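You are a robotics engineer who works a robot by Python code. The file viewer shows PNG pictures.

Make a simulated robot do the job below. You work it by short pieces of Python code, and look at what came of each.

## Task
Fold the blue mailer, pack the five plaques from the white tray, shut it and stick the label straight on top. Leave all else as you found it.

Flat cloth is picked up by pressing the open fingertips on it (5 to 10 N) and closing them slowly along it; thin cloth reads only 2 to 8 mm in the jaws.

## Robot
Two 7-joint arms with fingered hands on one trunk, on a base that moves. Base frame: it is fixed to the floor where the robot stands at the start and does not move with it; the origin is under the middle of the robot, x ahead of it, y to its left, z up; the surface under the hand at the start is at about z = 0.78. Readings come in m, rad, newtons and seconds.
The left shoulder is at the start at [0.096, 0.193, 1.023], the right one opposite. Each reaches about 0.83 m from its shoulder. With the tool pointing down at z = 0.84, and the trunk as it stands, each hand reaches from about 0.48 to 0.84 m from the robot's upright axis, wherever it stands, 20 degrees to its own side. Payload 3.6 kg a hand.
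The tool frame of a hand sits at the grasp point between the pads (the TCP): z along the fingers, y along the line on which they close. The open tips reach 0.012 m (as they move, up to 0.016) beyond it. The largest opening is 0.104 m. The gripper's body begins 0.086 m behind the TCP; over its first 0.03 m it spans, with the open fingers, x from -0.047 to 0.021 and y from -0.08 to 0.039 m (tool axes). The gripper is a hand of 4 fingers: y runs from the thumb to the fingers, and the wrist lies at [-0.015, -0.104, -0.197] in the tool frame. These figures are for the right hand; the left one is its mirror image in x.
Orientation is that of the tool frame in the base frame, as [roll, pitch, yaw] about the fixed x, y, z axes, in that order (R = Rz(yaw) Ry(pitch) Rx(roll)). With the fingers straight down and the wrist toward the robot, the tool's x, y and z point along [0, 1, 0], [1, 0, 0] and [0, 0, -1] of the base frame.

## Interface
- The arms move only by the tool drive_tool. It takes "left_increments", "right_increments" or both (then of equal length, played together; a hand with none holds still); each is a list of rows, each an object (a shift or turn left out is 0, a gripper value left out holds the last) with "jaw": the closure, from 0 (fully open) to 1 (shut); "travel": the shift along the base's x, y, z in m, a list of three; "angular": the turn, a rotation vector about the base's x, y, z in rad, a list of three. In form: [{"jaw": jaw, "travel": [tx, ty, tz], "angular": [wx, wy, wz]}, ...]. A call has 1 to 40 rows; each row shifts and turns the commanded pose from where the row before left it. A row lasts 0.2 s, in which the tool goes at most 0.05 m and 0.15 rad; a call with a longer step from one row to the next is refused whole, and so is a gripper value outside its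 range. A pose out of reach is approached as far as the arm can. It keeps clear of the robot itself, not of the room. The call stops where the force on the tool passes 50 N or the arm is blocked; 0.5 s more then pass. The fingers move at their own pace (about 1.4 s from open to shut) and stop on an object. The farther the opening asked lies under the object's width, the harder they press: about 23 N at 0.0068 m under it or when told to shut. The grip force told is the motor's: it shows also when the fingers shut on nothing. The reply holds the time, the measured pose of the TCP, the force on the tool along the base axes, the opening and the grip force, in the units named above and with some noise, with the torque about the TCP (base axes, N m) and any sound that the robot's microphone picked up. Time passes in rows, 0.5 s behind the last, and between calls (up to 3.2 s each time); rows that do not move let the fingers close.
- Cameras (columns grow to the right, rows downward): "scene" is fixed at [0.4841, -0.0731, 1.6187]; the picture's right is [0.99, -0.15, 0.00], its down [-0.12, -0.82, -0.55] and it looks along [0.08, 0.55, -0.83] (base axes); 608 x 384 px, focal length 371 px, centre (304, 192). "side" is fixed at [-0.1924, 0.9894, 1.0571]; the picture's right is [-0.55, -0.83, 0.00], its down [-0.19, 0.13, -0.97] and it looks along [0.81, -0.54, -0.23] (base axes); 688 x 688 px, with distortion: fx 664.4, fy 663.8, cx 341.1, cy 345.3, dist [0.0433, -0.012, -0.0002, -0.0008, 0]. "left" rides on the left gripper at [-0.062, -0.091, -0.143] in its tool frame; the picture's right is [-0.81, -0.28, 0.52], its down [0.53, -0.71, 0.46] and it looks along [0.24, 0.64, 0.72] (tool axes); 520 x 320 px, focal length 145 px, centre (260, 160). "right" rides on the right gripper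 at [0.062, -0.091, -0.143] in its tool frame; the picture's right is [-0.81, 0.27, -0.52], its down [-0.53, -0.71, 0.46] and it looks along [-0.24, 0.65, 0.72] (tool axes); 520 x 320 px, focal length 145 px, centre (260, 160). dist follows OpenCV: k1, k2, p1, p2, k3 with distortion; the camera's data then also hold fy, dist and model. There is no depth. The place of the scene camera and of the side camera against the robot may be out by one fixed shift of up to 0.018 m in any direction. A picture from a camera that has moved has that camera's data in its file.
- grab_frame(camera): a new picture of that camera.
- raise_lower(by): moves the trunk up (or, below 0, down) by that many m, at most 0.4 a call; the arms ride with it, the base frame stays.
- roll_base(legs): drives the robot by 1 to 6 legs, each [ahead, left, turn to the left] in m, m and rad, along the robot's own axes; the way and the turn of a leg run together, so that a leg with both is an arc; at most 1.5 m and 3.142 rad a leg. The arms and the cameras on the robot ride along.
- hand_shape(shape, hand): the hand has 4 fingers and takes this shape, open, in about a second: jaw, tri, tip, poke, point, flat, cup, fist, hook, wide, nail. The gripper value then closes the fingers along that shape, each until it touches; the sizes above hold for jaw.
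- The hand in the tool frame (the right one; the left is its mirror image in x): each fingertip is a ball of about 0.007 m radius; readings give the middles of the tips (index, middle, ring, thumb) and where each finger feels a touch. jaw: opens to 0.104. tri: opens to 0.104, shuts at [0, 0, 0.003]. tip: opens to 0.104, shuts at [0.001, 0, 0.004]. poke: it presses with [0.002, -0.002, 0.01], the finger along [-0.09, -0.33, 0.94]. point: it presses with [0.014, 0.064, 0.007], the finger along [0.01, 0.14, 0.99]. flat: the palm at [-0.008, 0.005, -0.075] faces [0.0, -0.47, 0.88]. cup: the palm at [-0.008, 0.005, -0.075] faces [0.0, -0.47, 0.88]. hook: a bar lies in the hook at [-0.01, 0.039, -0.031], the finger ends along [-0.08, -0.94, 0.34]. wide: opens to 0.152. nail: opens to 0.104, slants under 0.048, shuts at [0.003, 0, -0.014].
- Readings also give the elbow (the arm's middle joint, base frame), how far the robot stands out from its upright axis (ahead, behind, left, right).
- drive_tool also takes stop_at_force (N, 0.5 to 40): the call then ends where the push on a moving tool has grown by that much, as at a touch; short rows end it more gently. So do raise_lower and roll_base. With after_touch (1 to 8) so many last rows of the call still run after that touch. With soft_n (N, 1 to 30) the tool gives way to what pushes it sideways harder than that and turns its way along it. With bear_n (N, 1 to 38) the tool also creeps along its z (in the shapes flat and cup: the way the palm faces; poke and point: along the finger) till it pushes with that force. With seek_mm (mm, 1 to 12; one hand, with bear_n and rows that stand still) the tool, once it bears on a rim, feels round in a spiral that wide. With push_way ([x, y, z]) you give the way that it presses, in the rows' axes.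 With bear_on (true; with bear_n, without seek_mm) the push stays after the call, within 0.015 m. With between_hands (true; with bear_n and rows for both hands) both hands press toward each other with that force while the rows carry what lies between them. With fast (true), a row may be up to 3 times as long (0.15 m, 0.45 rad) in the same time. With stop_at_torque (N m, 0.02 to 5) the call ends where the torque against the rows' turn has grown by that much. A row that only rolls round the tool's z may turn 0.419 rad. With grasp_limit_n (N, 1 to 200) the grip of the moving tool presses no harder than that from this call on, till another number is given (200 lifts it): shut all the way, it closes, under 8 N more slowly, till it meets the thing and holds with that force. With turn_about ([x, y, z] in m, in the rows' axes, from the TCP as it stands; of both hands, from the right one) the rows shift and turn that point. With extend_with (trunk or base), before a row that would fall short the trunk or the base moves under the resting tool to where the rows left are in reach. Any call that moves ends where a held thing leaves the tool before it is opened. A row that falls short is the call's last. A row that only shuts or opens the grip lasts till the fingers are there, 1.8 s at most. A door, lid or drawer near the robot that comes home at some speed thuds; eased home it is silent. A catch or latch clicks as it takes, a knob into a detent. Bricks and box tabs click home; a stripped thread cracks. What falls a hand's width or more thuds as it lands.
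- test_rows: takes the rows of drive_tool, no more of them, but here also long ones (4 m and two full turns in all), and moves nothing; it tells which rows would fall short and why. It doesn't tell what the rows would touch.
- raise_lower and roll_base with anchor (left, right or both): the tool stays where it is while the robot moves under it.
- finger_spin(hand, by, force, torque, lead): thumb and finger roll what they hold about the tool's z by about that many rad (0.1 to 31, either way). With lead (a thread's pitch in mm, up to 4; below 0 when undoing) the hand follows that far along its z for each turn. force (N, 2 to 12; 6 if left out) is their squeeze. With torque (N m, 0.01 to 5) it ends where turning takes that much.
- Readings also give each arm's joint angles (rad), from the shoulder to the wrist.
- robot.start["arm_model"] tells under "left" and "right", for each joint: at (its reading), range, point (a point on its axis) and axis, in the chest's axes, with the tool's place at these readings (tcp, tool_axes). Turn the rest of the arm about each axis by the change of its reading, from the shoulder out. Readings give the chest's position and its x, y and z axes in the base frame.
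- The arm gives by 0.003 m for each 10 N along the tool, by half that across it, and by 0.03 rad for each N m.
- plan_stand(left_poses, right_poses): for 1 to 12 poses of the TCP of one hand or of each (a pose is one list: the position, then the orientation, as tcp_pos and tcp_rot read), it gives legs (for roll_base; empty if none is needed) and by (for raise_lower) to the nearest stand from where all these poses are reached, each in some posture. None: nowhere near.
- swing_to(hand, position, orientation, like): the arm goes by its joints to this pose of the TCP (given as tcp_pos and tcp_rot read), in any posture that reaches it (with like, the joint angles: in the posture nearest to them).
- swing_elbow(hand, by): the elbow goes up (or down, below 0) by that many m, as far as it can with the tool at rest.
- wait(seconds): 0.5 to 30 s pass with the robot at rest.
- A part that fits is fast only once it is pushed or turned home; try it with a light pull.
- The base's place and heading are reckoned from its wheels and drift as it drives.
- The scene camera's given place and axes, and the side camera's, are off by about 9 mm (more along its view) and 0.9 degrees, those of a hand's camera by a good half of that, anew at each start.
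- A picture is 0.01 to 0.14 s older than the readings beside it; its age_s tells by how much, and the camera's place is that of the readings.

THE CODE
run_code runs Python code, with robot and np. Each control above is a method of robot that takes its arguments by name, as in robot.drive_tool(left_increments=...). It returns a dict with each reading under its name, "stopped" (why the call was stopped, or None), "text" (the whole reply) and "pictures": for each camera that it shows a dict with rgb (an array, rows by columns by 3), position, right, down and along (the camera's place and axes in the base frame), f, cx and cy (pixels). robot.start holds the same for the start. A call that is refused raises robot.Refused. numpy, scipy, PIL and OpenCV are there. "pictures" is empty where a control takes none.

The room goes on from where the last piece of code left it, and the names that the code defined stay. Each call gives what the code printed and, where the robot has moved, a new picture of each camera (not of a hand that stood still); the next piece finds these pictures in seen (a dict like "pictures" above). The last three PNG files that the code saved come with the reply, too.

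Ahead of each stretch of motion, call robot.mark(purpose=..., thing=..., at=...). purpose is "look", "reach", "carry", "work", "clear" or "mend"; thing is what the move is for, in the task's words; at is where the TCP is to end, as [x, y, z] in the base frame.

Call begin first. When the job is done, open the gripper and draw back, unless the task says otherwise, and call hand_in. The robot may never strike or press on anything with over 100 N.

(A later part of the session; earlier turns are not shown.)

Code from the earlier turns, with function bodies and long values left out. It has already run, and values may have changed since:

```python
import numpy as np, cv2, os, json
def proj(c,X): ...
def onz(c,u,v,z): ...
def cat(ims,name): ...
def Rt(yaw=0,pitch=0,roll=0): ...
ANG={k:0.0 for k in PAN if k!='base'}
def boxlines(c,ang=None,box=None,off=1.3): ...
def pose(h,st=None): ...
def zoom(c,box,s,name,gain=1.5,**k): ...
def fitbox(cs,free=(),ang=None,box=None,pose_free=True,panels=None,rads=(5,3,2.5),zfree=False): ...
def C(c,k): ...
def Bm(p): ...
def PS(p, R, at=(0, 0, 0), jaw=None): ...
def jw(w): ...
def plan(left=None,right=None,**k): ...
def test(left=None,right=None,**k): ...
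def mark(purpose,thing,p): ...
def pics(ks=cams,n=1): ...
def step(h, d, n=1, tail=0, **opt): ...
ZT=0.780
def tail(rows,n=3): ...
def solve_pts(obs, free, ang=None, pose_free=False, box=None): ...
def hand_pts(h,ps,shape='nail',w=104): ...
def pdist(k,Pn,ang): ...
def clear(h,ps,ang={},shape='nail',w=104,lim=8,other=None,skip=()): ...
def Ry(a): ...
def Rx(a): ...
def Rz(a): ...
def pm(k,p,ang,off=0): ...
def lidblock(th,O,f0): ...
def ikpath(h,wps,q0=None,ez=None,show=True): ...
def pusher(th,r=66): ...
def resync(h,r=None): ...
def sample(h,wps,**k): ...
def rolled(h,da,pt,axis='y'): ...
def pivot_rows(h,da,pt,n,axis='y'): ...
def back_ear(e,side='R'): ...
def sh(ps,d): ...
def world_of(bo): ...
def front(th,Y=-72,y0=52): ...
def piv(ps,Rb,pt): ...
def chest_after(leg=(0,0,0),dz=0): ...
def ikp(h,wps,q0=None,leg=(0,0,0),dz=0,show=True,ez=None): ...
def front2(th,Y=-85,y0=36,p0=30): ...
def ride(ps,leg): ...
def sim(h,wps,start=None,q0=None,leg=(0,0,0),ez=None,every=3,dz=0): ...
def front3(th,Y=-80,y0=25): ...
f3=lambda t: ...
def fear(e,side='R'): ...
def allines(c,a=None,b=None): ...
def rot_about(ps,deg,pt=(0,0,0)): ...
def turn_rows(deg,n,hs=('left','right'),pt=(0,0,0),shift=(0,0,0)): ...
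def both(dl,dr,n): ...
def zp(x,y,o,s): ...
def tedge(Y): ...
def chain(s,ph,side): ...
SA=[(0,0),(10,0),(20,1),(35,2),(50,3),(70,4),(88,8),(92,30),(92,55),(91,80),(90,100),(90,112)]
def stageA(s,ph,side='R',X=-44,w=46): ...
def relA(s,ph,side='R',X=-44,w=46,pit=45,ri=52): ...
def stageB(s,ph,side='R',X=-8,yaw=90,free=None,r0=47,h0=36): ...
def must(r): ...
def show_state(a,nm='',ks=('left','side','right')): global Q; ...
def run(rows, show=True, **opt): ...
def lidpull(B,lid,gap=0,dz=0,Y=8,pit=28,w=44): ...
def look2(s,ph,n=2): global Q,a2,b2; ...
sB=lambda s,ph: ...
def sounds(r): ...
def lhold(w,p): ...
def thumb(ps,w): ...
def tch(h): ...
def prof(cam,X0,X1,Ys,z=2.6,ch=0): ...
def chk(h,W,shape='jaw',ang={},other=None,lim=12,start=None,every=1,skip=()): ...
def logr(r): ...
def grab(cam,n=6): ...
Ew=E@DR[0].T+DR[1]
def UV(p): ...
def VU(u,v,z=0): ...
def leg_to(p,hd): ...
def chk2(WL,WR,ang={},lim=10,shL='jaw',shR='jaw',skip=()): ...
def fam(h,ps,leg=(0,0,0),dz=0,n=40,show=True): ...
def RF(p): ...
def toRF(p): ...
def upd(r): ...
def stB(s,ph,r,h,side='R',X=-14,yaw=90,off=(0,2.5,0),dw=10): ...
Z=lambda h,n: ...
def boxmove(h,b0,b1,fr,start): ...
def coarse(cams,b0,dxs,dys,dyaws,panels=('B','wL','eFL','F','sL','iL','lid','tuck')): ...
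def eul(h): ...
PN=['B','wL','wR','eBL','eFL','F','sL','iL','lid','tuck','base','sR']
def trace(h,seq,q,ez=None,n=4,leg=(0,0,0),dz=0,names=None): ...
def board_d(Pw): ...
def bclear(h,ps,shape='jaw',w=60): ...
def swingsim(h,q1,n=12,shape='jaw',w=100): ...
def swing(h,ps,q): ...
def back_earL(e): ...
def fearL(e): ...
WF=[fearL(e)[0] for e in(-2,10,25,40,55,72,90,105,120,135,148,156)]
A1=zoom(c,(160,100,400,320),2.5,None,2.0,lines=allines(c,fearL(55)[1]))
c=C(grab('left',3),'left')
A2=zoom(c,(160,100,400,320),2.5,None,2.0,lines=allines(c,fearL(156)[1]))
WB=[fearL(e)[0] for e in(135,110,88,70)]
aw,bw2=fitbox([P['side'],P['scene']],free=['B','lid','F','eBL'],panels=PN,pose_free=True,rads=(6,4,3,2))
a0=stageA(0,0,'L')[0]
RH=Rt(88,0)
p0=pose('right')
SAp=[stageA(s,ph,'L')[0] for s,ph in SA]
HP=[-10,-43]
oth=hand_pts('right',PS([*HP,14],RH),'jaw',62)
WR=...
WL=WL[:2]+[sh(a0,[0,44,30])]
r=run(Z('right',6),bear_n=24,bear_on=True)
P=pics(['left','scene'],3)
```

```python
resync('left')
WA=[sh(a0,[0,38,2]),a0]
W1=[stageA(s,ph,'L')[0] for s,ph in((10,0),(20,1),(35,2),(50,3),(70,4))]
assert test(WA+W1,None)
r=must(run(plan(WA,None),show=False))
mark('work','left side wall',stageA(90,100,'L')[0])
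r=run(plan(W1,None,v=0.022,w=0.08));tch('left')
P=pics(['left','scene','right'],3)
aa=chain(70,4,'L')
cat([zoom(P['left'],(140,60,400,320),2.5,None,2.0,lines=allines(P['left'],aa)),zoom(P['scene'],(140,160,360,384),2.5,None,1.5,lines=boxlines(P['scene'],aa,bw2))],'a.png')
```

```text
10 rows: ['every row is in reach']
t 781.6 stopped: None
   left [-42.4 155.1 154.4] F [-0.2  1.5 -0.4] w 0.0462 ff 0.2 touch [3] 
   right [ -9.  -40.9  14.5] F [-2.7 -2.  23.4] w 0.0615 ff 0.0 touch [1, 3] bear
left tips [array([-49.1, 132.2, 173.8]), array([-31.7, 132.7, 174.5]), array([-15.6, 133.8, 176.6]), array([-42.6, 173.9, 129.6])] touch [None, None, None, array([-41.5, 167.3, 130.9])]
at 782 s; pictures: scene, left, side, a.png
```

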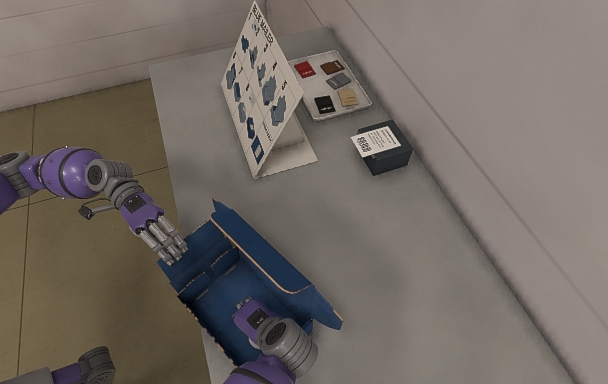

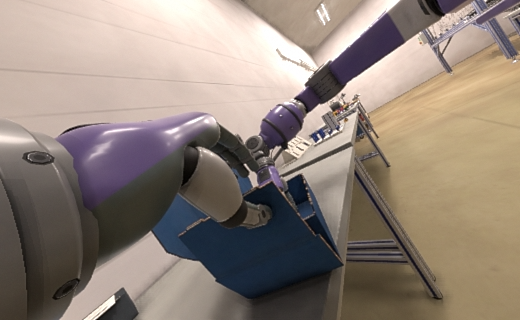

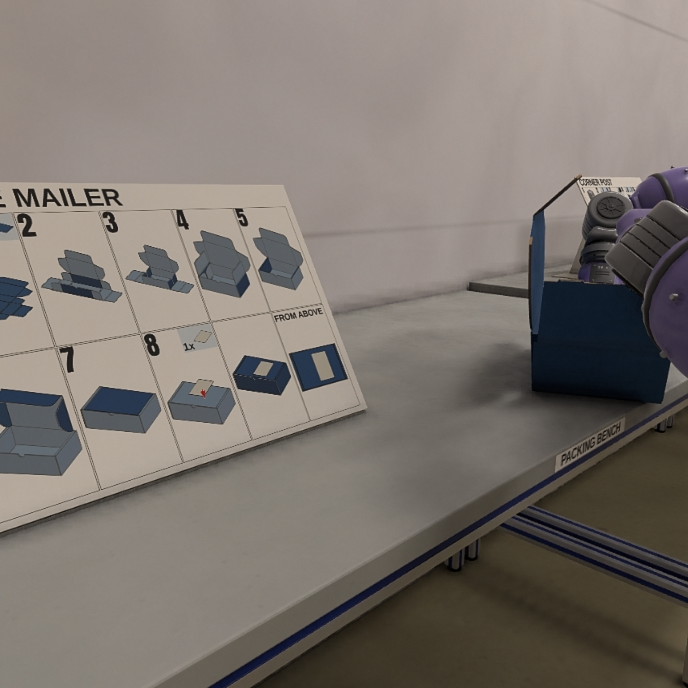

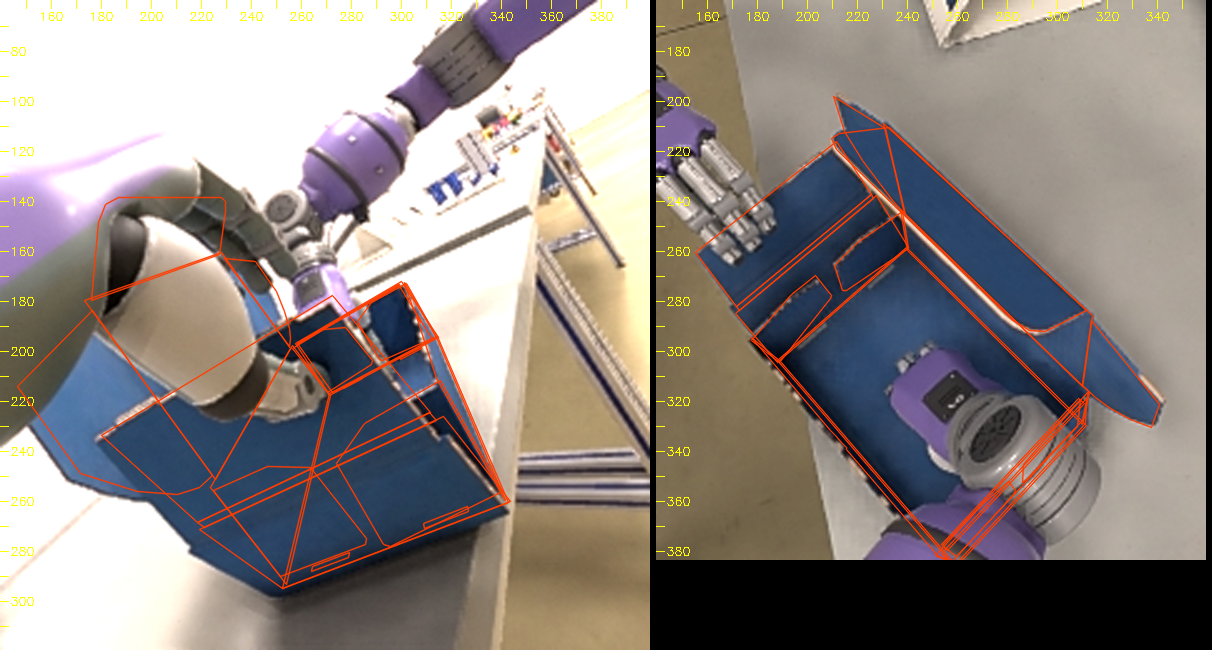

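```python
W2=[stageA(s,ph,'L',w=w)[0] for s,ph,w in((86,10,46),(91,30,44),(91,55,40),(90,80,34),(89,100,29))]
assert test(W2,None)
r=run(tail(plan(W2,None,v=0.02,w=0.08),1),stop_at_force=7);tch('left')
P=pics(['left','scene','right'],3)
aa=chain(89,100,'L')
cat([zoom(P['left'],(140,60,400,320),2.5,None,2.0,lines=allines(P['left'],aa)),zoom(P['scene'],(140,160,360,384),2.5,None,1.5,lines=boxlines(P['scene'],aa,bw2))],'a.png')
zoom(P['right'],(200,30,340,170),6,'b.png',2.5)
```

```text
6 rows: ['every row is in reach']
t 788.4 stopped: None
   left [-41.   42.2  96. ] F [-0.7 -0.7  2.5] w 0.0286 ff 0.0 touch [3] 
   right [ -8.5 -40.7  14.6] F [-0.4 -0.5 23.7] w 0.0608 ff 0.1 touch [0, 3] bear
left tips [array([-46.5,  20.9, 105.1]), array([-29.3,  23. , 103.6]), array([-13.3,  25.3, 108. ]), array([-41.7,  60.3,  80.2])] touch [None, None, None, array([-45.5,  57.6,  70.5])]
at 788 s; pictures: scene, left, side, a.png, b.png
```

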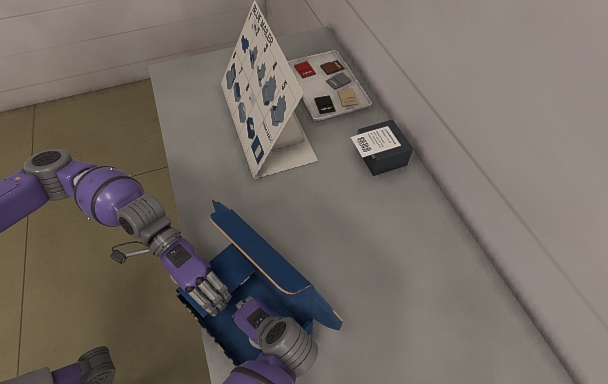

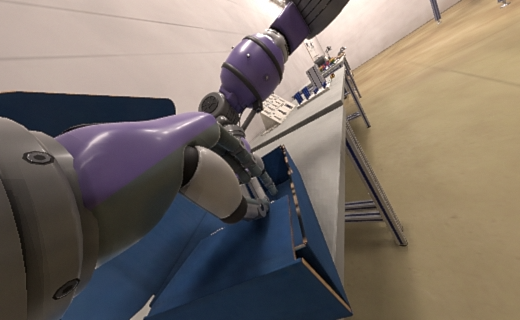

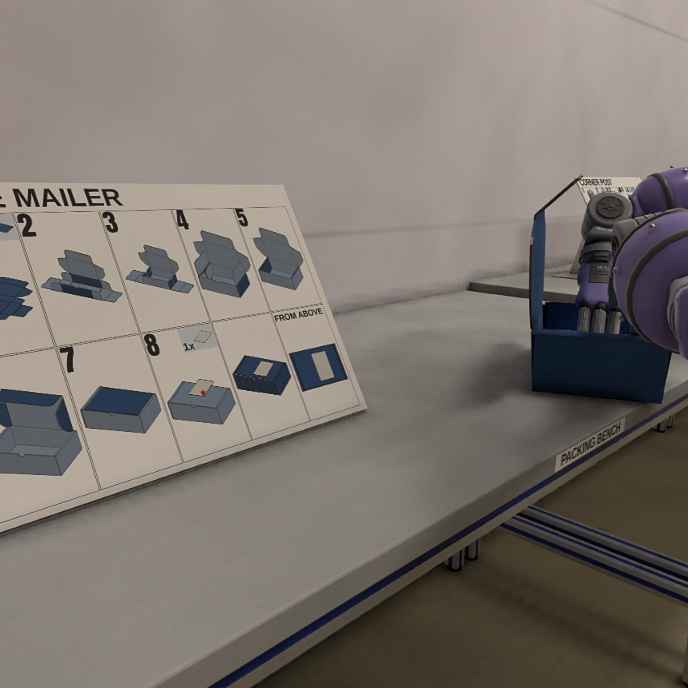

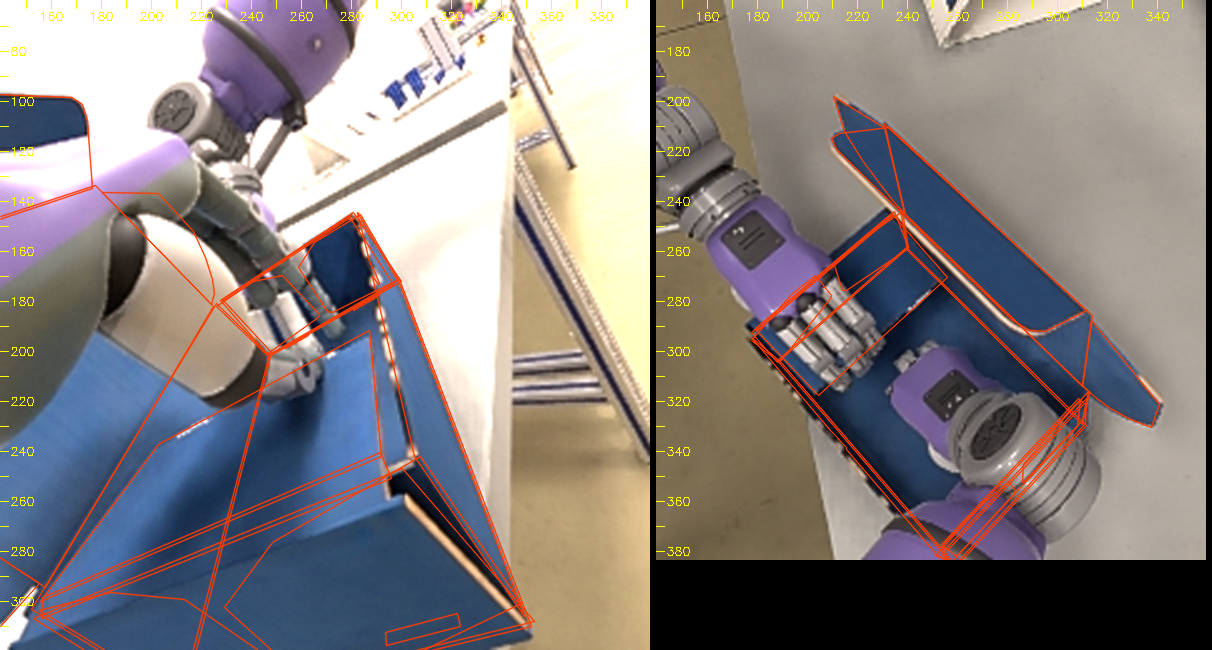

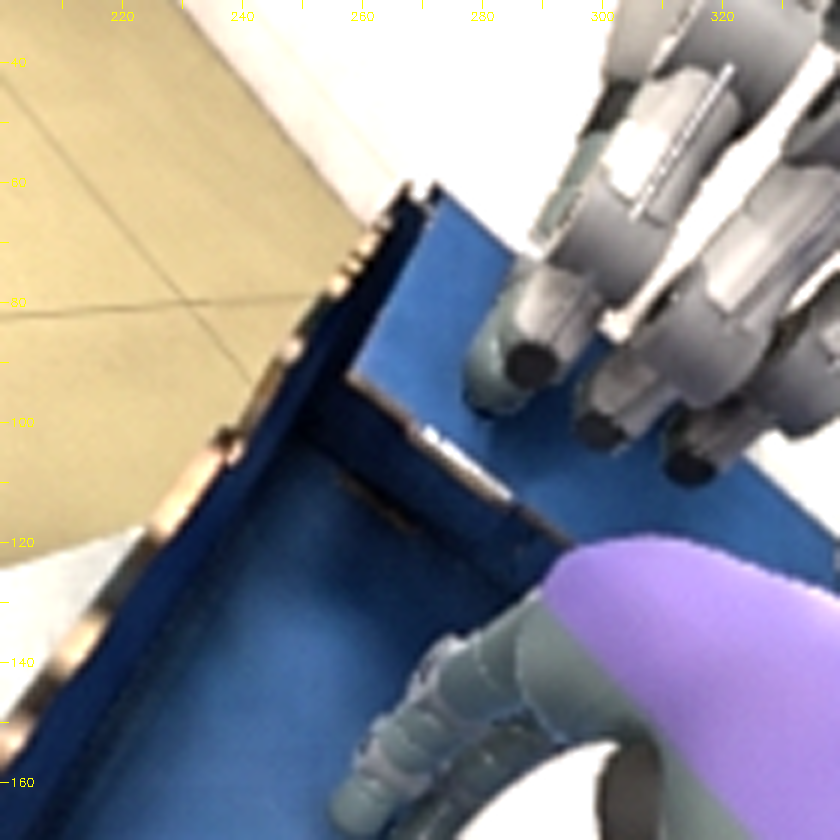

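```python
W3=[relA(s,ph,'L',X=x,w=w,pit=pt,ri=ri) for s,ph,x,w,pt,ri in((79,100,-42,32,37,60),(72,88,-38,40,42,55),(62,76,-32,48,48,52),(52,64,-26,56,54,50),(42,52,-20,62,58,48))]
for w_,(s,ph) in zip(W3,((79,100),(72,88),(62,76),(52,64),(49,61))):print(Bm(w_[0]).round(),clear('left',w_,chain(s,ph,'L'),'jaw',104*(1-w_[2]),lim=6))
assert test(W3,None)
mark('clear','left inner wall',W3[-1])
r=must(run(plan(W3,None,v=0.022,w=0.08)));tch('left')
P=pics(['left','scene','right','side'],3)
aa=chain(49,61,'L')
cat([zoom(P['left'],(120,60,400,320),2.5,None,2.0,lines=allines(P['left'],aa)),zoom(P['scene'],(140,160,360,384),2.5,None,1.5,lines=boxlines(P['scene'],aa,bw2))],'a.png')
zoom(P['right'],(200,0,380,170),5,'b.png',2.5,lines=allines(P['right'],aa))
```

```text
[-42.  54. 109.] ['th-iL 1']
[-38.  74. 129.] ['th-iL 1']
[-32. 103. 143.] ['th-iL 1']
[-26. 136. 148.] ['th-iL 1']
[-20. 167. 142.] []
6 rows: ['every row is in reach']
  !! left off its command by [4.3 0.9 0.2]
t 790.9 stopped: None
   left [-15.7 168.3 142.1] F [0.  1.  0.5] w 0.0613 ff 0.1 touch [] 
   right [ -8.4 -40.7  14.6] F [ 0.1 -0.2 23.1] w 0.0611 ff 0.4 touch [0, 3] bear
left tips [array([-21.1, 144.3, 172.6]), array([ -4.7, 144.9, 171.8]), array([ 11.8, 146.7, 174.6]), array([-14.7, 187.1, 106.8])] touch []
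at 791 s; pictures: scene, left, side, a.png, b.png
```

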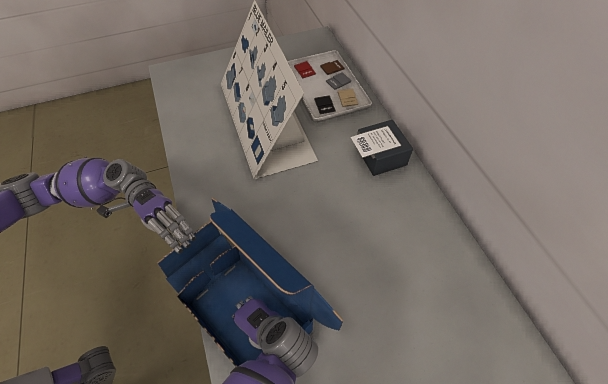

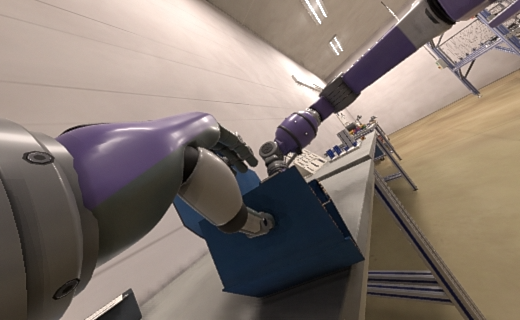

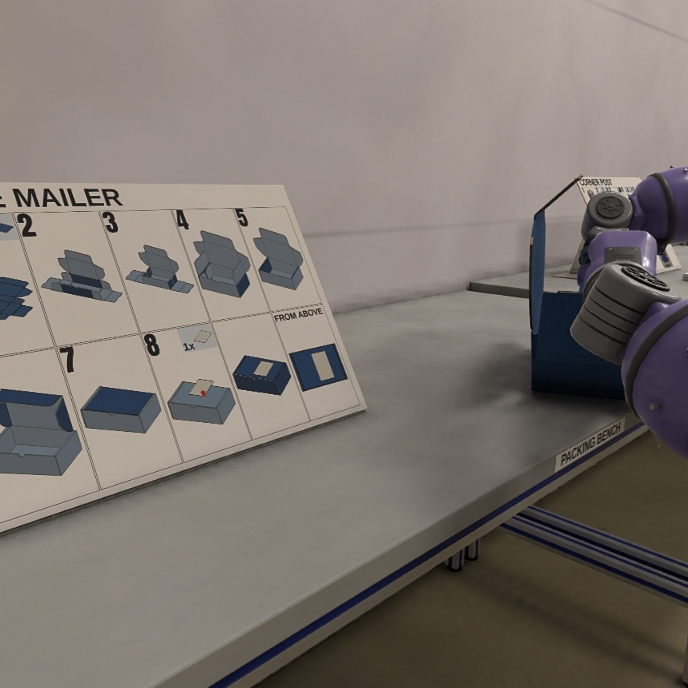

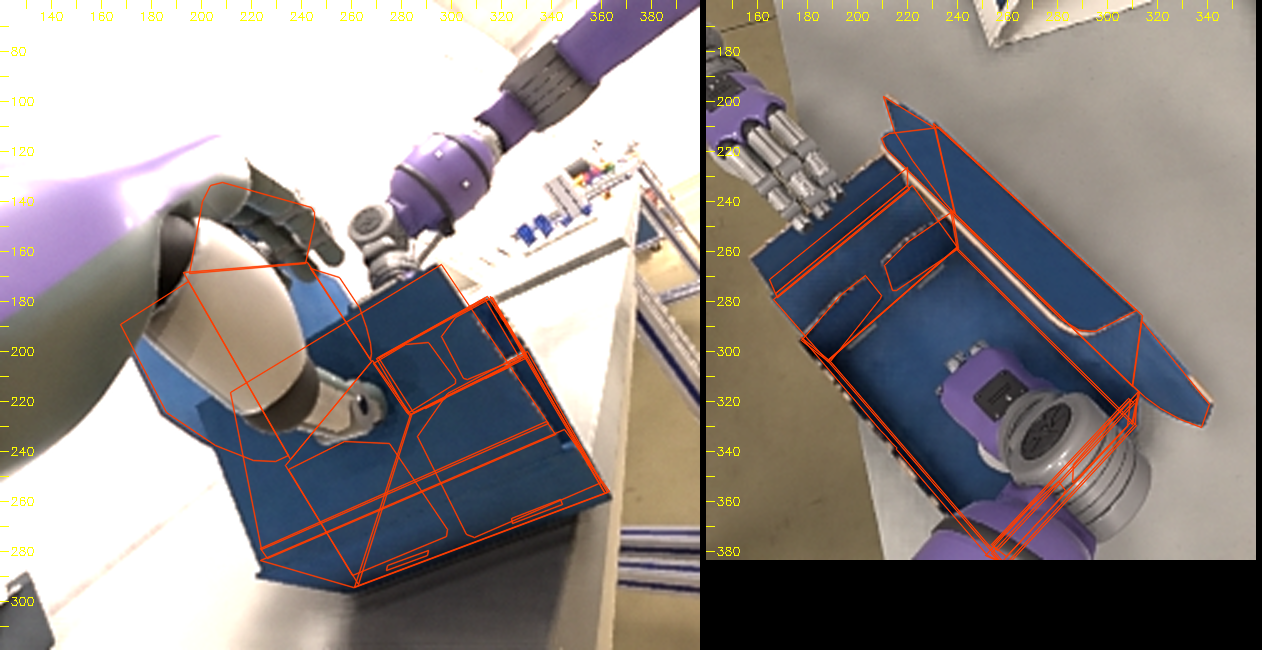

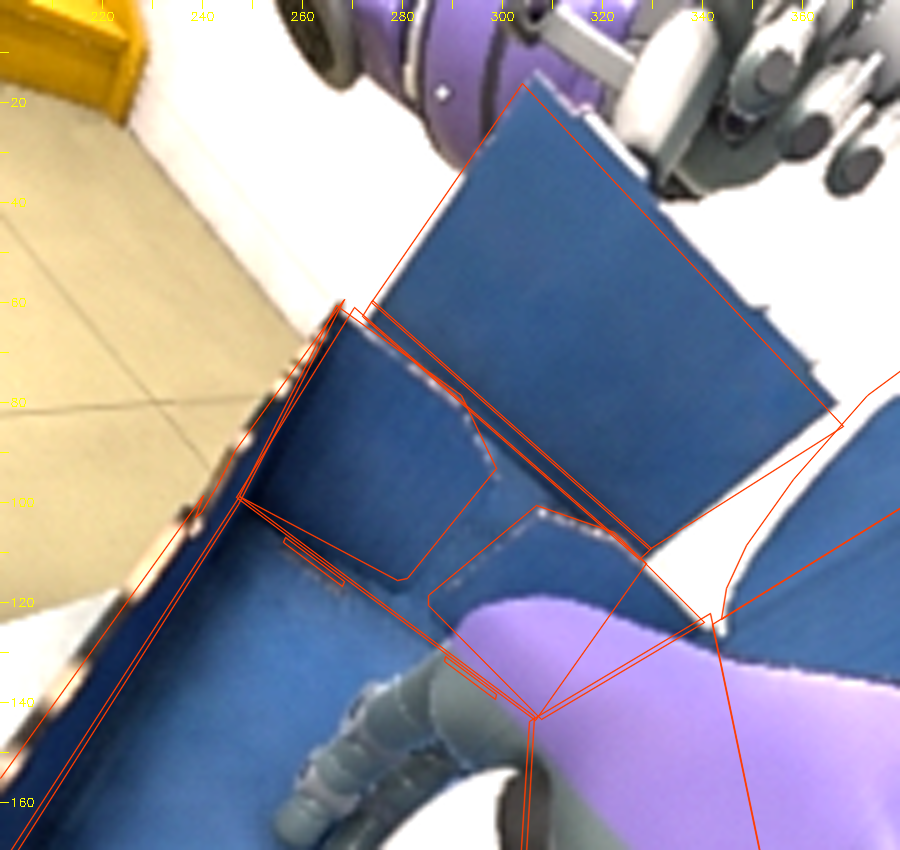

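```python
cl,cr=P['left'],P['right']
obs=[(cl,'iL',[-70,280],(296,165.5)),(cl,'iL',[70,280],(198.5,222)),(cl,'sL',[-77,198],(344,238.5)),(cl,'sL',[77,198],(222,290)),(cl,'base',[-77,120.5],(363,258)),(cl,'base',[77,120.5],(262,296)),
(cr,'iL',[-70,280],(306,14)),(cr,'iL',[70,280],(366,80)),(cr,'iL',[-73,204],(273,63)),(cr,'iL',[73,204],(328,110)),(cr,'base',[-54,114],(256.5,107)),(cr,'base',[-26,114],(268,118))]
a,b=solve_pts(obs,['sL','iL'],ang=chain(47,52,'L'),pose_free=True)
a_,b_=solve_pts(obs[:6],['sL','iL'],ang=chain(47,52,'L'),pose_free=True)
def stF(s,ph,r,w,pit,X=0,gap=0):
    f=pm('iL',[X,204+r],chain(s,ph,'L'),-8.4-gap);return PS(f,Rt(-90,pit),(0,w/2+7,3.5),jaw=jw(w))
oth=hand_pts('right',pose('right'),'jaw',61)
for s,ph,r_,w,pit in((46,52,49,56,58),(60,58,49,56,56),(74,66,48,58,52),(81,82,48,60,44),(85,100,48,60,36)):
    ps=stF(s,ph,r_,w,pit);print(s,ph,Bm(ps[0]).round(),Bm(ps[0]+ps[1]@np.array([0,-w/2-7,2])/1000).round(),clear('left',ps,chain(s,ph,'L'),'jaw',w,lim=10,other=oth))
o=stB(88,110,48,40,'L',X=0,off=(0,0,0));print(Bm(o[0][0]),o[2:])
```

```text
{'sL': 45.5, 'iL': 23.9} [ 1.8 -0.3 -0.1] res [-3.   0.6  1.   0.7  3.4 -0.8  0.8 -0.3 -0.2 -0.2 -1.7 -0.2  0.3  0.6  0.3 -0.5  1.  -1.5  0.6 -0.1  0.   1.8  0.3 -0.5]
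{'sL': 45.7, 'iL': 23.8} [ 1.8  0.  -0.1] res [-3.3  0.5  0.9  0.5  2.9 -0.9  0.6 -0.4 -0.3 -0.  -1.9 -0. ]
46 52 [ -0. 199.  85.] [ -0. 216.  55.] ['f-iL 1']
60 58 [  0. 166.  95.] [  0. 184.  65.] ['f-iL 1']
74 66 [ -0. 133.  94.] [ -0. 154.  64.] ['th-sL 7', 'th-tL 9', 'f-iL 1']
81 82 [ -0. 114.  83.] [ -0. 139.  56.] ['th-eFL 4', 'th-eBL 9', 'th-sL 2', 'f-iL 1']
85 100 [ -0. 106.  69.] [  0. 134.  46.] ['th-eFL 0', 'th-eBL 4', 'th-sL 2', 'f-iL 0']
[  0.         100.63241742  61.15141304] (array([ 0.        , 69.32494869, 76.13870646]), np.float64(59.16000469359129), np.float64(30.53934638236676), array([  0.        , 128.89110648,  40.99643711]))
at 791 s; pictures: none, as the robot has not moved
```

```python
BOX=dict(c=b['c'],yaw=b['yaw']);resync('left')
s0=stF(45.5,50,49,58,58)
WA=[sh(s0,[-6,20,46]),sh(s0,[0,16,12]),sh(s0,[0,7,0])]
chk('left',WA,ang=chain(45.5,50,'L'),lim=7)
WF=[stF(*x) for x in((50,53,49,58,58),(60,58,49,58,56),(74,66,48,60,52),(81,82,48,62,44),(85,100,48,62,36))]
assert test(WA+WF,None)
mark('reach','left inner wall',s0)
r=must(run(plan(WA,None),show=False))
mark('work','left inner wall',PS([0,116,40],Rt(-90,0)))
r=run(tail(plan(WF,None,v=0.018,w=0.07),2));tch('left')
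P=pics(['left','right'],3)
aa=chain(85,100,'L')
cat([zoom(P['left'],(140,100,400,320),2.5,None,2.0,lines=allines(P['left'],aa)),zoom(P['right'],(220,30,370,170),4,None,2.5,lines=allines(P['right'],aa))],'a.png')
```

```text
10 rows: ['every row is in reach']
t 795.0 stopped: None
   left [ -2.6 105.9  68.6] F [-0.   0.4  1. ] w 0.0622 ff 0.1 touch [1] 
   right [ -9.6 -39.3  14.6] F [-0.3 -0.2 23.3] w 0.0611 ff 0.6 touch [0, 3] bear
left tips [array([-8.8, 72.4, 87.1]), array([ 8.4, 72.6, 87.7]), array([23.8, 74.9, 90.5]), array([ -2.3, 135. ,  42.4])] touch [None, array([ 8. , 68.8, 80.8]), None, None]
at 795 s; pictures: scene, left, side, a.png
```

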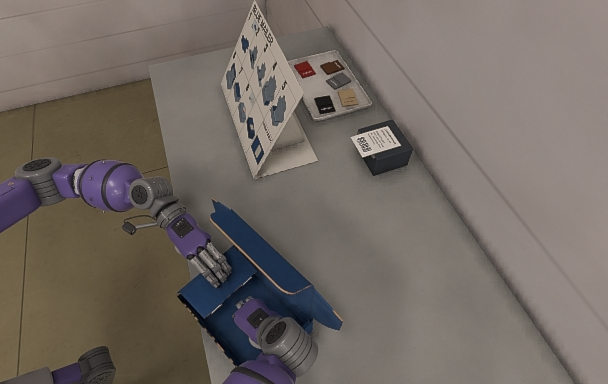

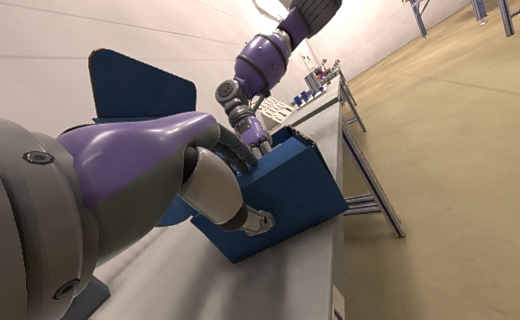

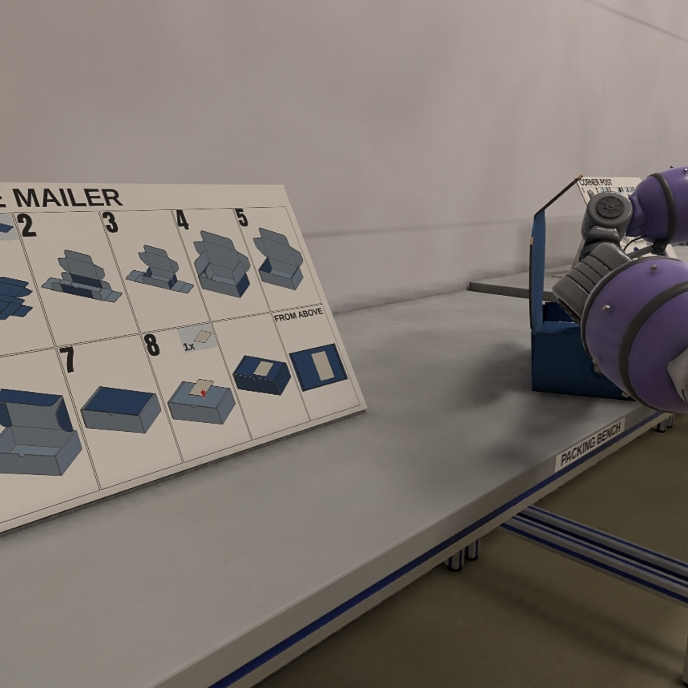

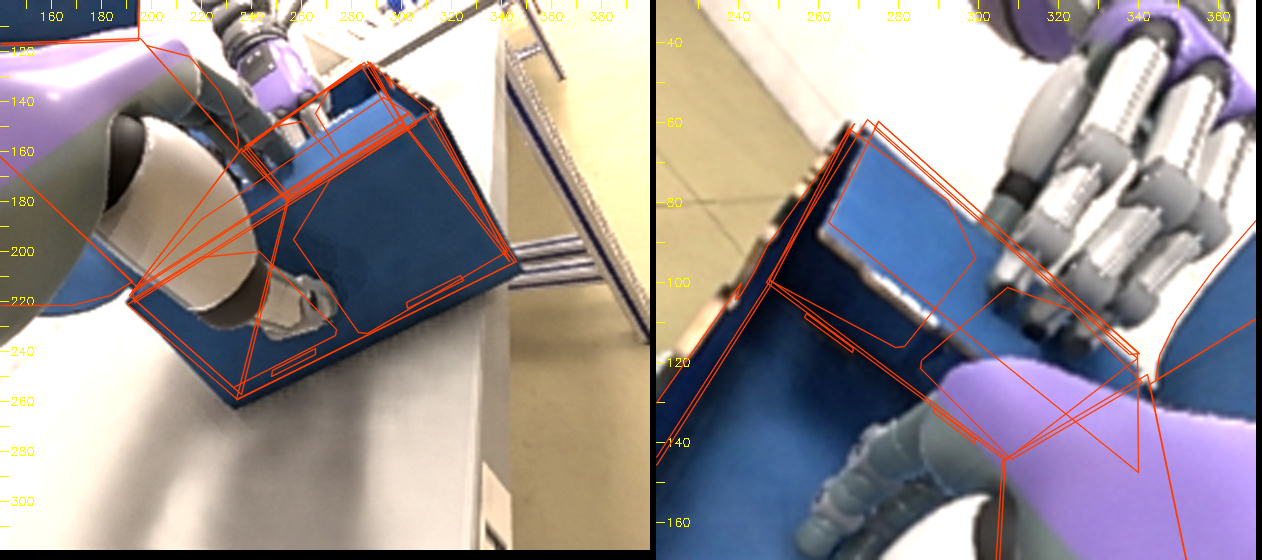

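```python
o=stB(88.5,110,48,41,'L',X=1,off=(0,1.5,0),dw=11);print(Bm(o[0][0]),o[2:])
r=run(tail(plan([o[0]],None,n=4),2));tch('left')
P=pics(['left','right'],3)
aa=chain(88.5,110,'L')
cat([zoom(P['left'],(270,110,370,230),5,None,2.5),zoom(P['left'],(270,110,370,230),5,None,2.5,lines=allines(P['left'],aa))],'a.png')
zoom(P['right'],(230,40,370,170),6,'b.png',2.5)
```

```text
[  1.         101.59059087  61.50330889] (array([ 1.        , 70.17377658, 75.69800247]), np.float64(57.68786052722899), np.float64(29.306537162482762), array([  1.        , 130.07051348,  42.07653474]))
t 796.6 stopped: None
   left [ -1.2 101.4  61.2] F [-0.1  0.8  1.9] w 0.0574 ff 0.1 touch [0, 1] 
   right [ -9.6 -39.3  14.6] F [ 0.2 -0.3 23.1] w 0.0611 ff 0.4 touch [0, 3] bear
left tips [array([-7. , 68. , 75.8]), array([ 9.7, 67.8, 75.9]), array([26.3, 68.7, 77.6]), array([ -1.2, 132.2,  40.5])] touch [array([-7.5, 69.1, 69.5]), array([11.2, 66.2, 68.2]), None, None]
at 797 s; pictures: scene, left, side, a.png, b.png
```

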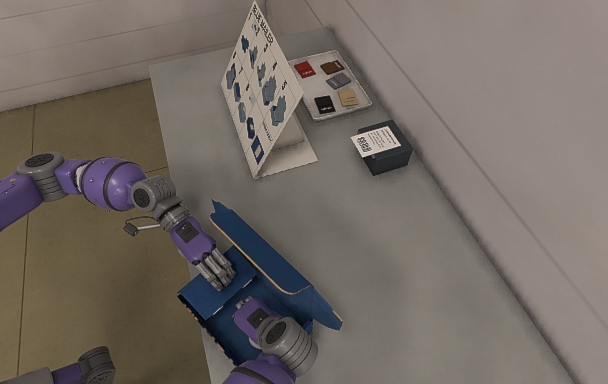

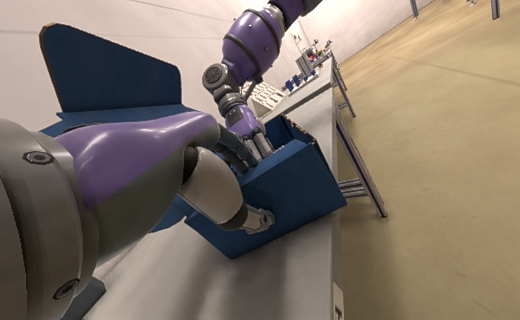

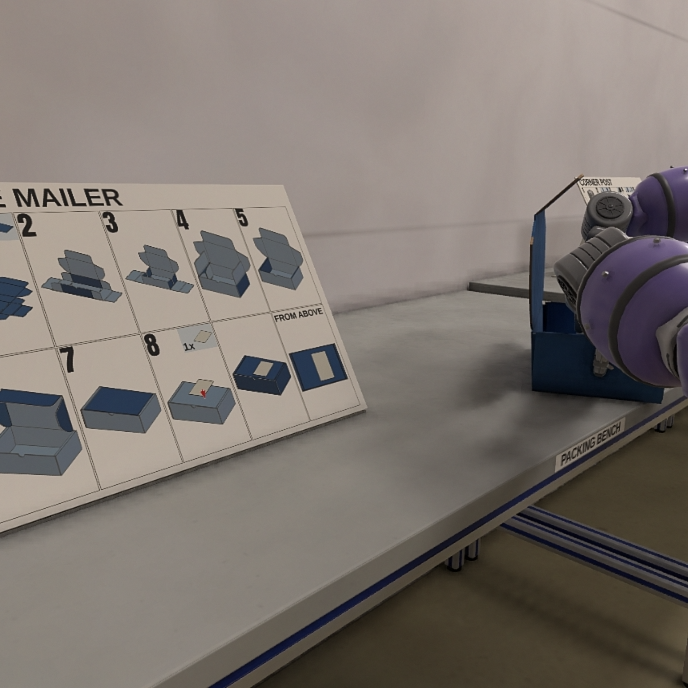

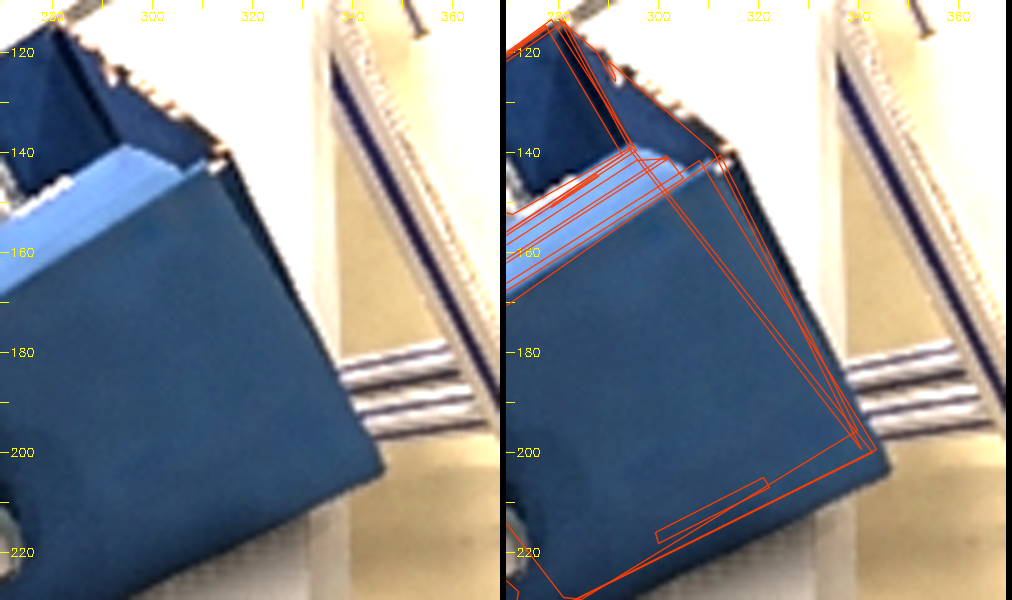

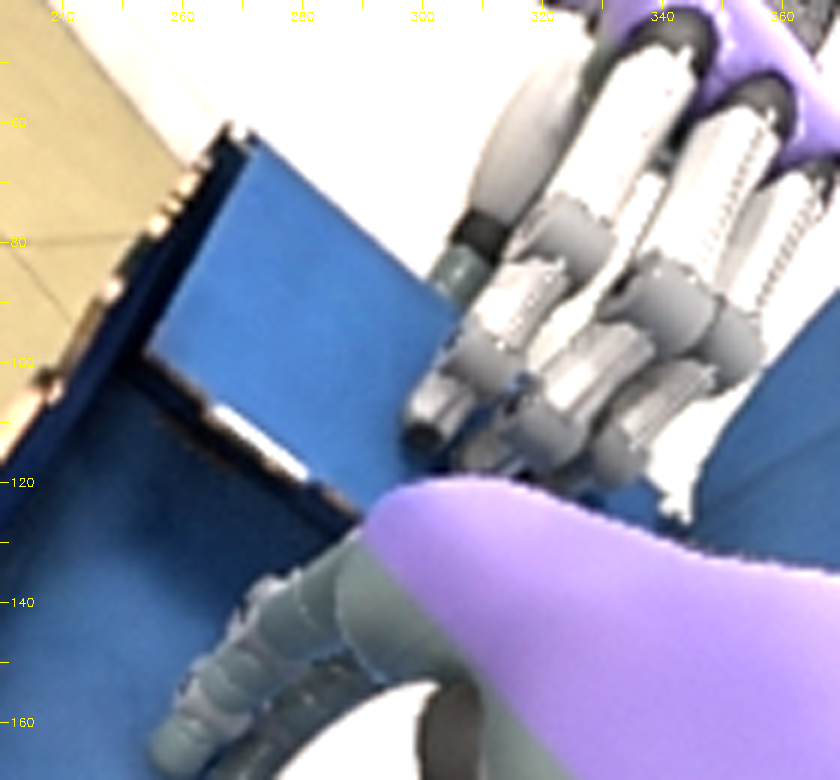

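```python
WL=[stB(88.5,ph,r_,h_,'L',X=1,off=(0,0.8,0),dw=15)[0] for ph,r_,h_ in((118,48,41),(130,47,41),(142,46,40),(153,45,39))]
print([(Bm(w[0]).round(1),round(104*(1-w[2]),1)) for w in WL])
assert test(WL,None)
r=run(tail(plan(WL,None,n=11),2),stop_at_force=7);tch('left')
P=pics(['left','right'],3)
cat([zoom(P['left'],(230,100,380,260),4,None,2.5),zoom(P['right'],(230,40,370,170),4.5,None,2.5)],'a.png')
```

```text
[(array([  1. , 101.3,  58.1]), 49.4), (array([  1. , 103.2,  53.6]), 41.9), (array([  1. , 106. ,  49.2]), 34.2), (array([  1. , 109.1,  45.8]), 26.6)]
5 rows: ['every row is in reach']
t 799.7 stopped: None
   left [ -1.1 109.5  44.8] F [1.1 0.9 2. ] w 0.0319 ff 11.0 touch [0, 1, 3] 
   right [ -9.1 -40.5  15.6] F [-0.4 -0.4 23.4] w 0.0612 ff 0.7 touch [0, 3] bear
left tips [array([-7.5, 88. , 44.4]), array([ 9.5, 86.9, 43.8]), array([25.6, 84.5, 48.2]), array([ -0.8, 128.8,  39.9])] touch [array([-7. , 93. , 42.4]), array([ 9.9, 92.5, 40.7]), None, array([ -1.2, 123.8,  39.6])]
at 800 s; pictures: scene, left, side, a.png
```

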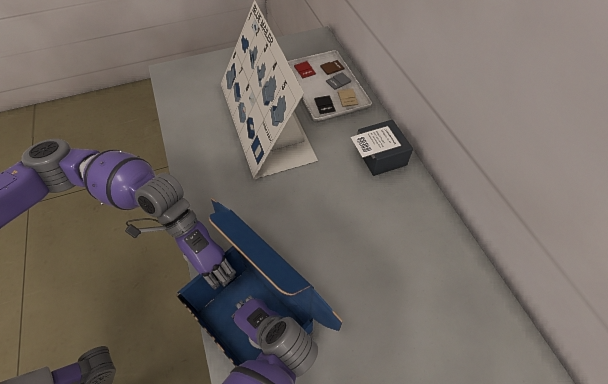

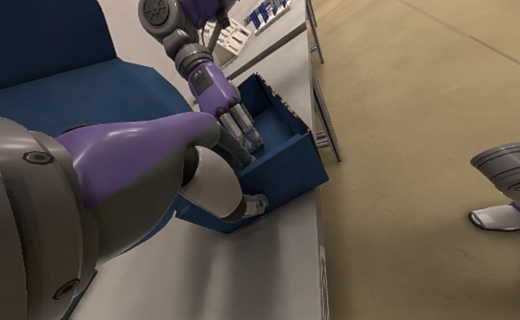

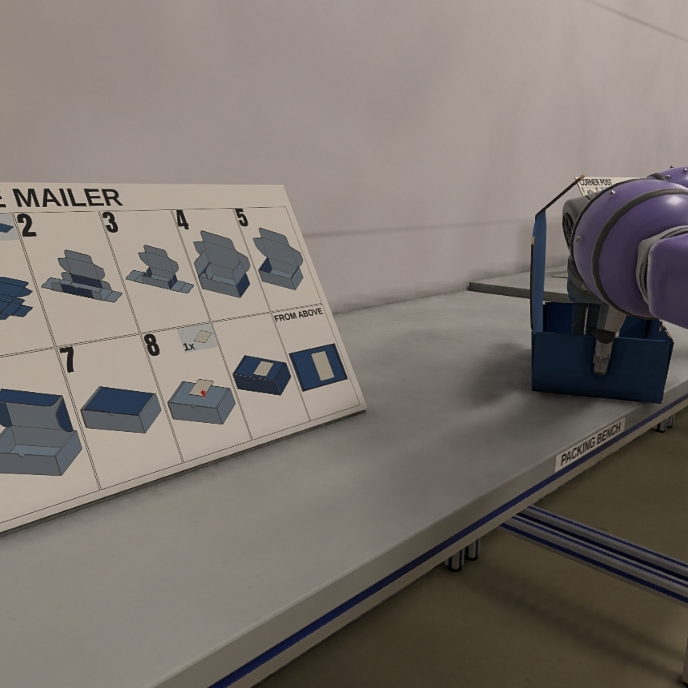

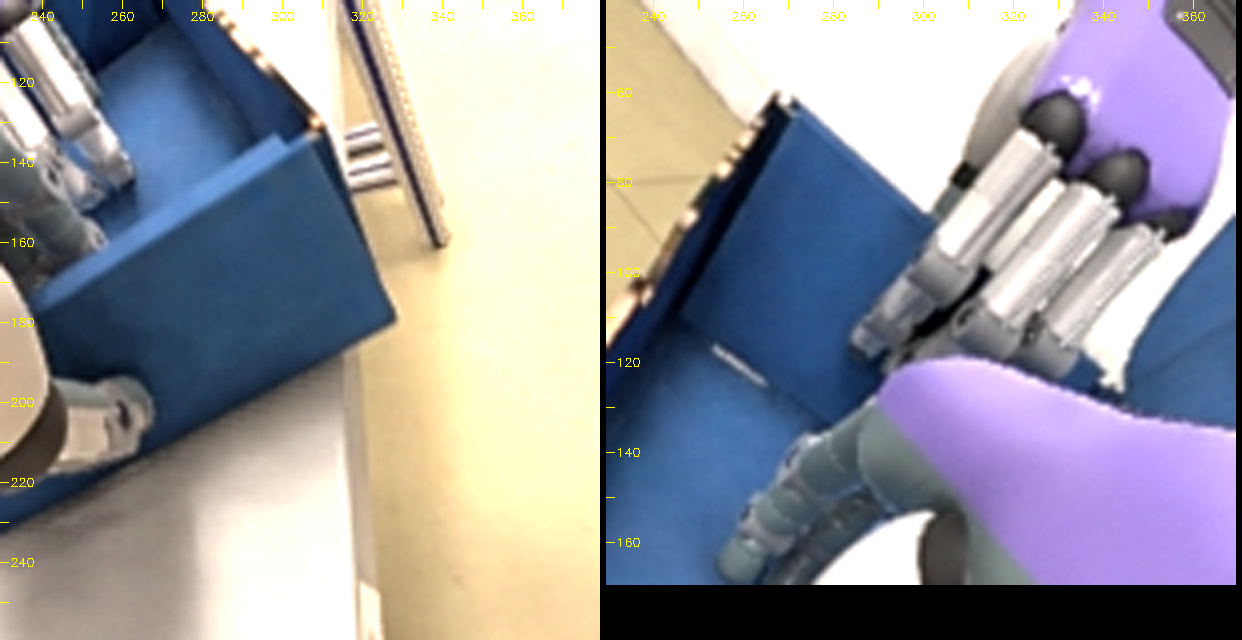

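```python
o=stB(89.5,166,45,39,'L',X=1,off=(0,0,0),dw=15);print(Bm(o[0][0]),o[3:])
pf=PS([1,116.3,37],Rt(-90,0),(0,0,3),jaw=1.0)
WL=[o[0],pf]
assert test(WL,None)
r=run(tail(plan(WL,None,n=9),5),grasp_limit_n=14);tch('left')
P=pics(['left','right'],3)
cat([zoom(P['left'],(230,100,380,260),4,None,2.5),zoom(P['right'],(230,40,370,170),4.5,None,2.5)],'a.png')
```

```text
[  1.         111.42064139  42.62056392] (np.float64(17.638463876703277), np.float64(-2.1283596214544414), array([  1.        , 127.84003027,  40.22870272]))
4 rows: ['every row is in reach']
  !! left off its command by [-2.7 -3.1  3. ]
t 803.3 stopped: None
   left [ -1.7 113.2  43. ] F [-0.2 -2.8  7.5] w 0.021 ff 14.6 touch [0, 1, 2, 3] 
   right [ -9.3 -40.6  15.6] F [ 0.1  0.2 22.9] w 0.0611 ff 0.6 touch [0, 3] bear
left tips [array([-8.3, 97.4, 39.9]), array([ 9.2, 97.8, 40.7]), array([26.7, 98.2, 43.7]), array([ -2.2, 129.4,  40.7])] touch [array([ -7.5, 102.3,  39.1]), array([  9.1, 102. ,  38.6]), array([ 25.9, 103. ,  42.2]), array([ -2.4, 123.9,  41.3])]
at 803 s; pictures: scene, left, side, a.png
```

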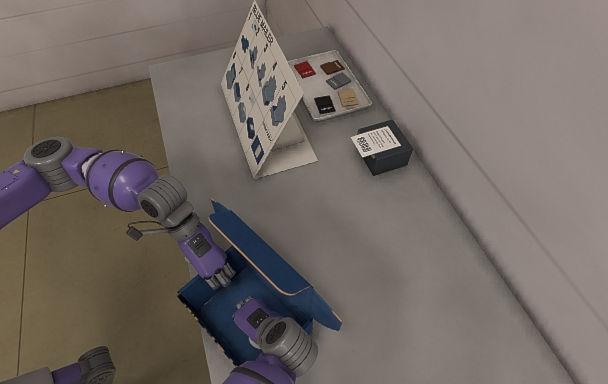

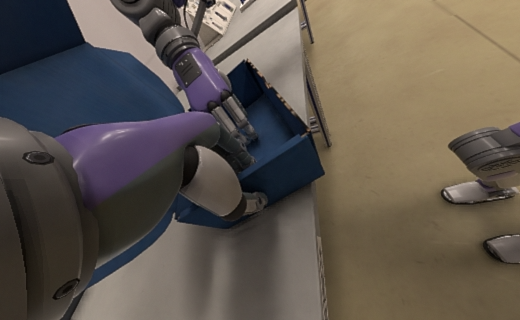

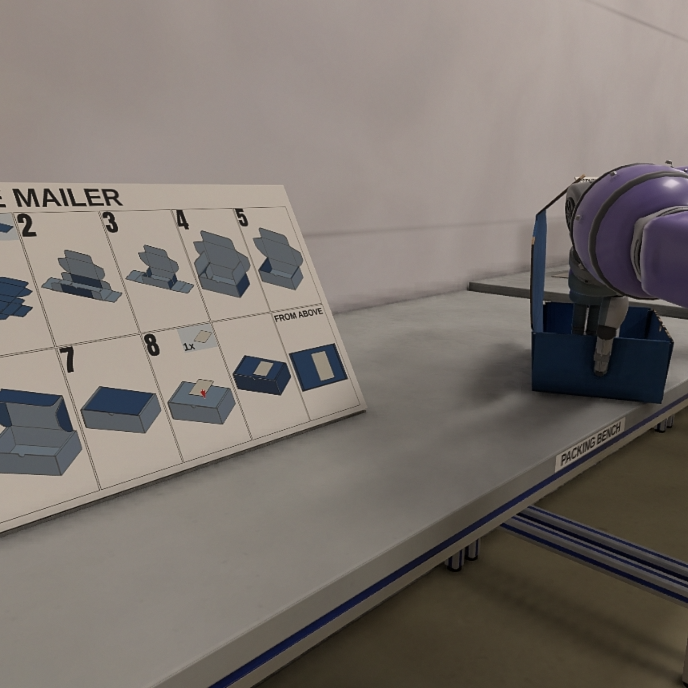

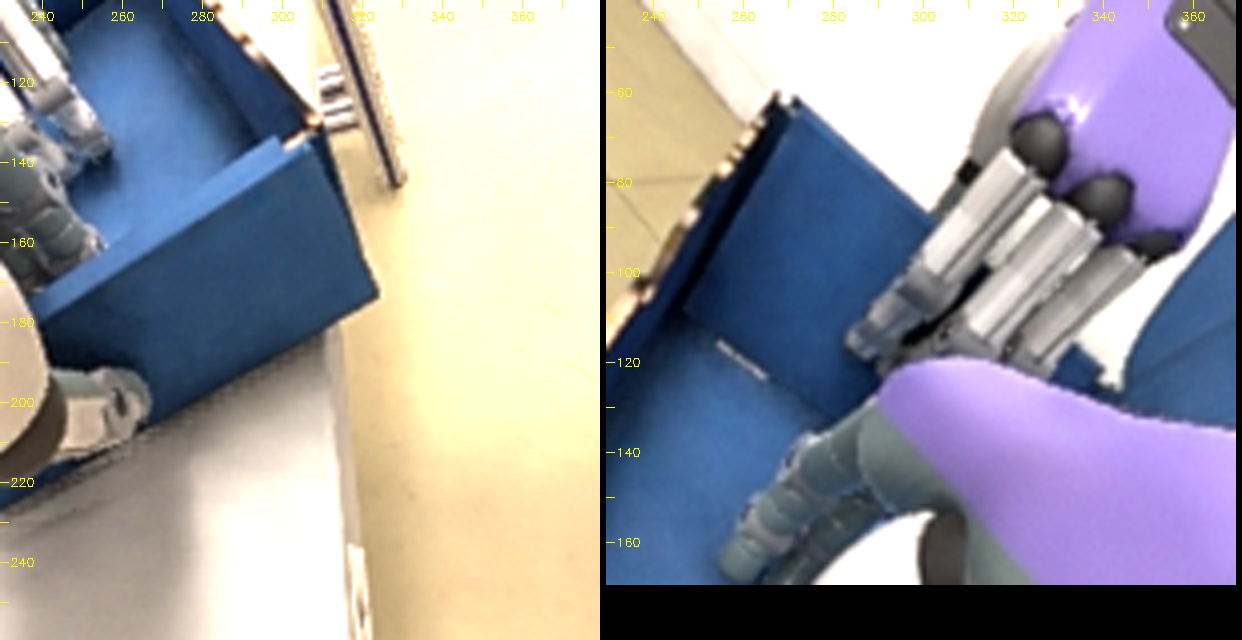

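```python
cl,cr=C(grab('left',8),'left'),C(grab('right',8),'right')
def onX(c,u,v,X):
    o=Bm(c['position']);d=Bm(onz(c,u,v,ZT))-o;t=(X-o[0])/d[0];return (o+t*d).round(1)
print(Bm(cr['position']),Bm(cl['position']))
aa=chain(88,162,'L')
cat([zoom(cl,(285,120,330,180),12,None,2.5),zoom(cr,(238,52,292,132),9,None,3)],'a.png')
cat([zoom(cl,(285,120,330,180),12,None,2.5,lines=allines(cl,aa)),zoom(cr,(238,52,292,132),9,None,3,lines=allines(cr,aa))],'b.png')
zoom(cl,(160,195,230,240),12,'c.png',3.5)
```

```text
[ -74.20701356 -131.63109995  158.40812632] [-66.01761838 203.62029503 174.29332007]
at 803 s; pictures: a.png, b.png, c.png
```

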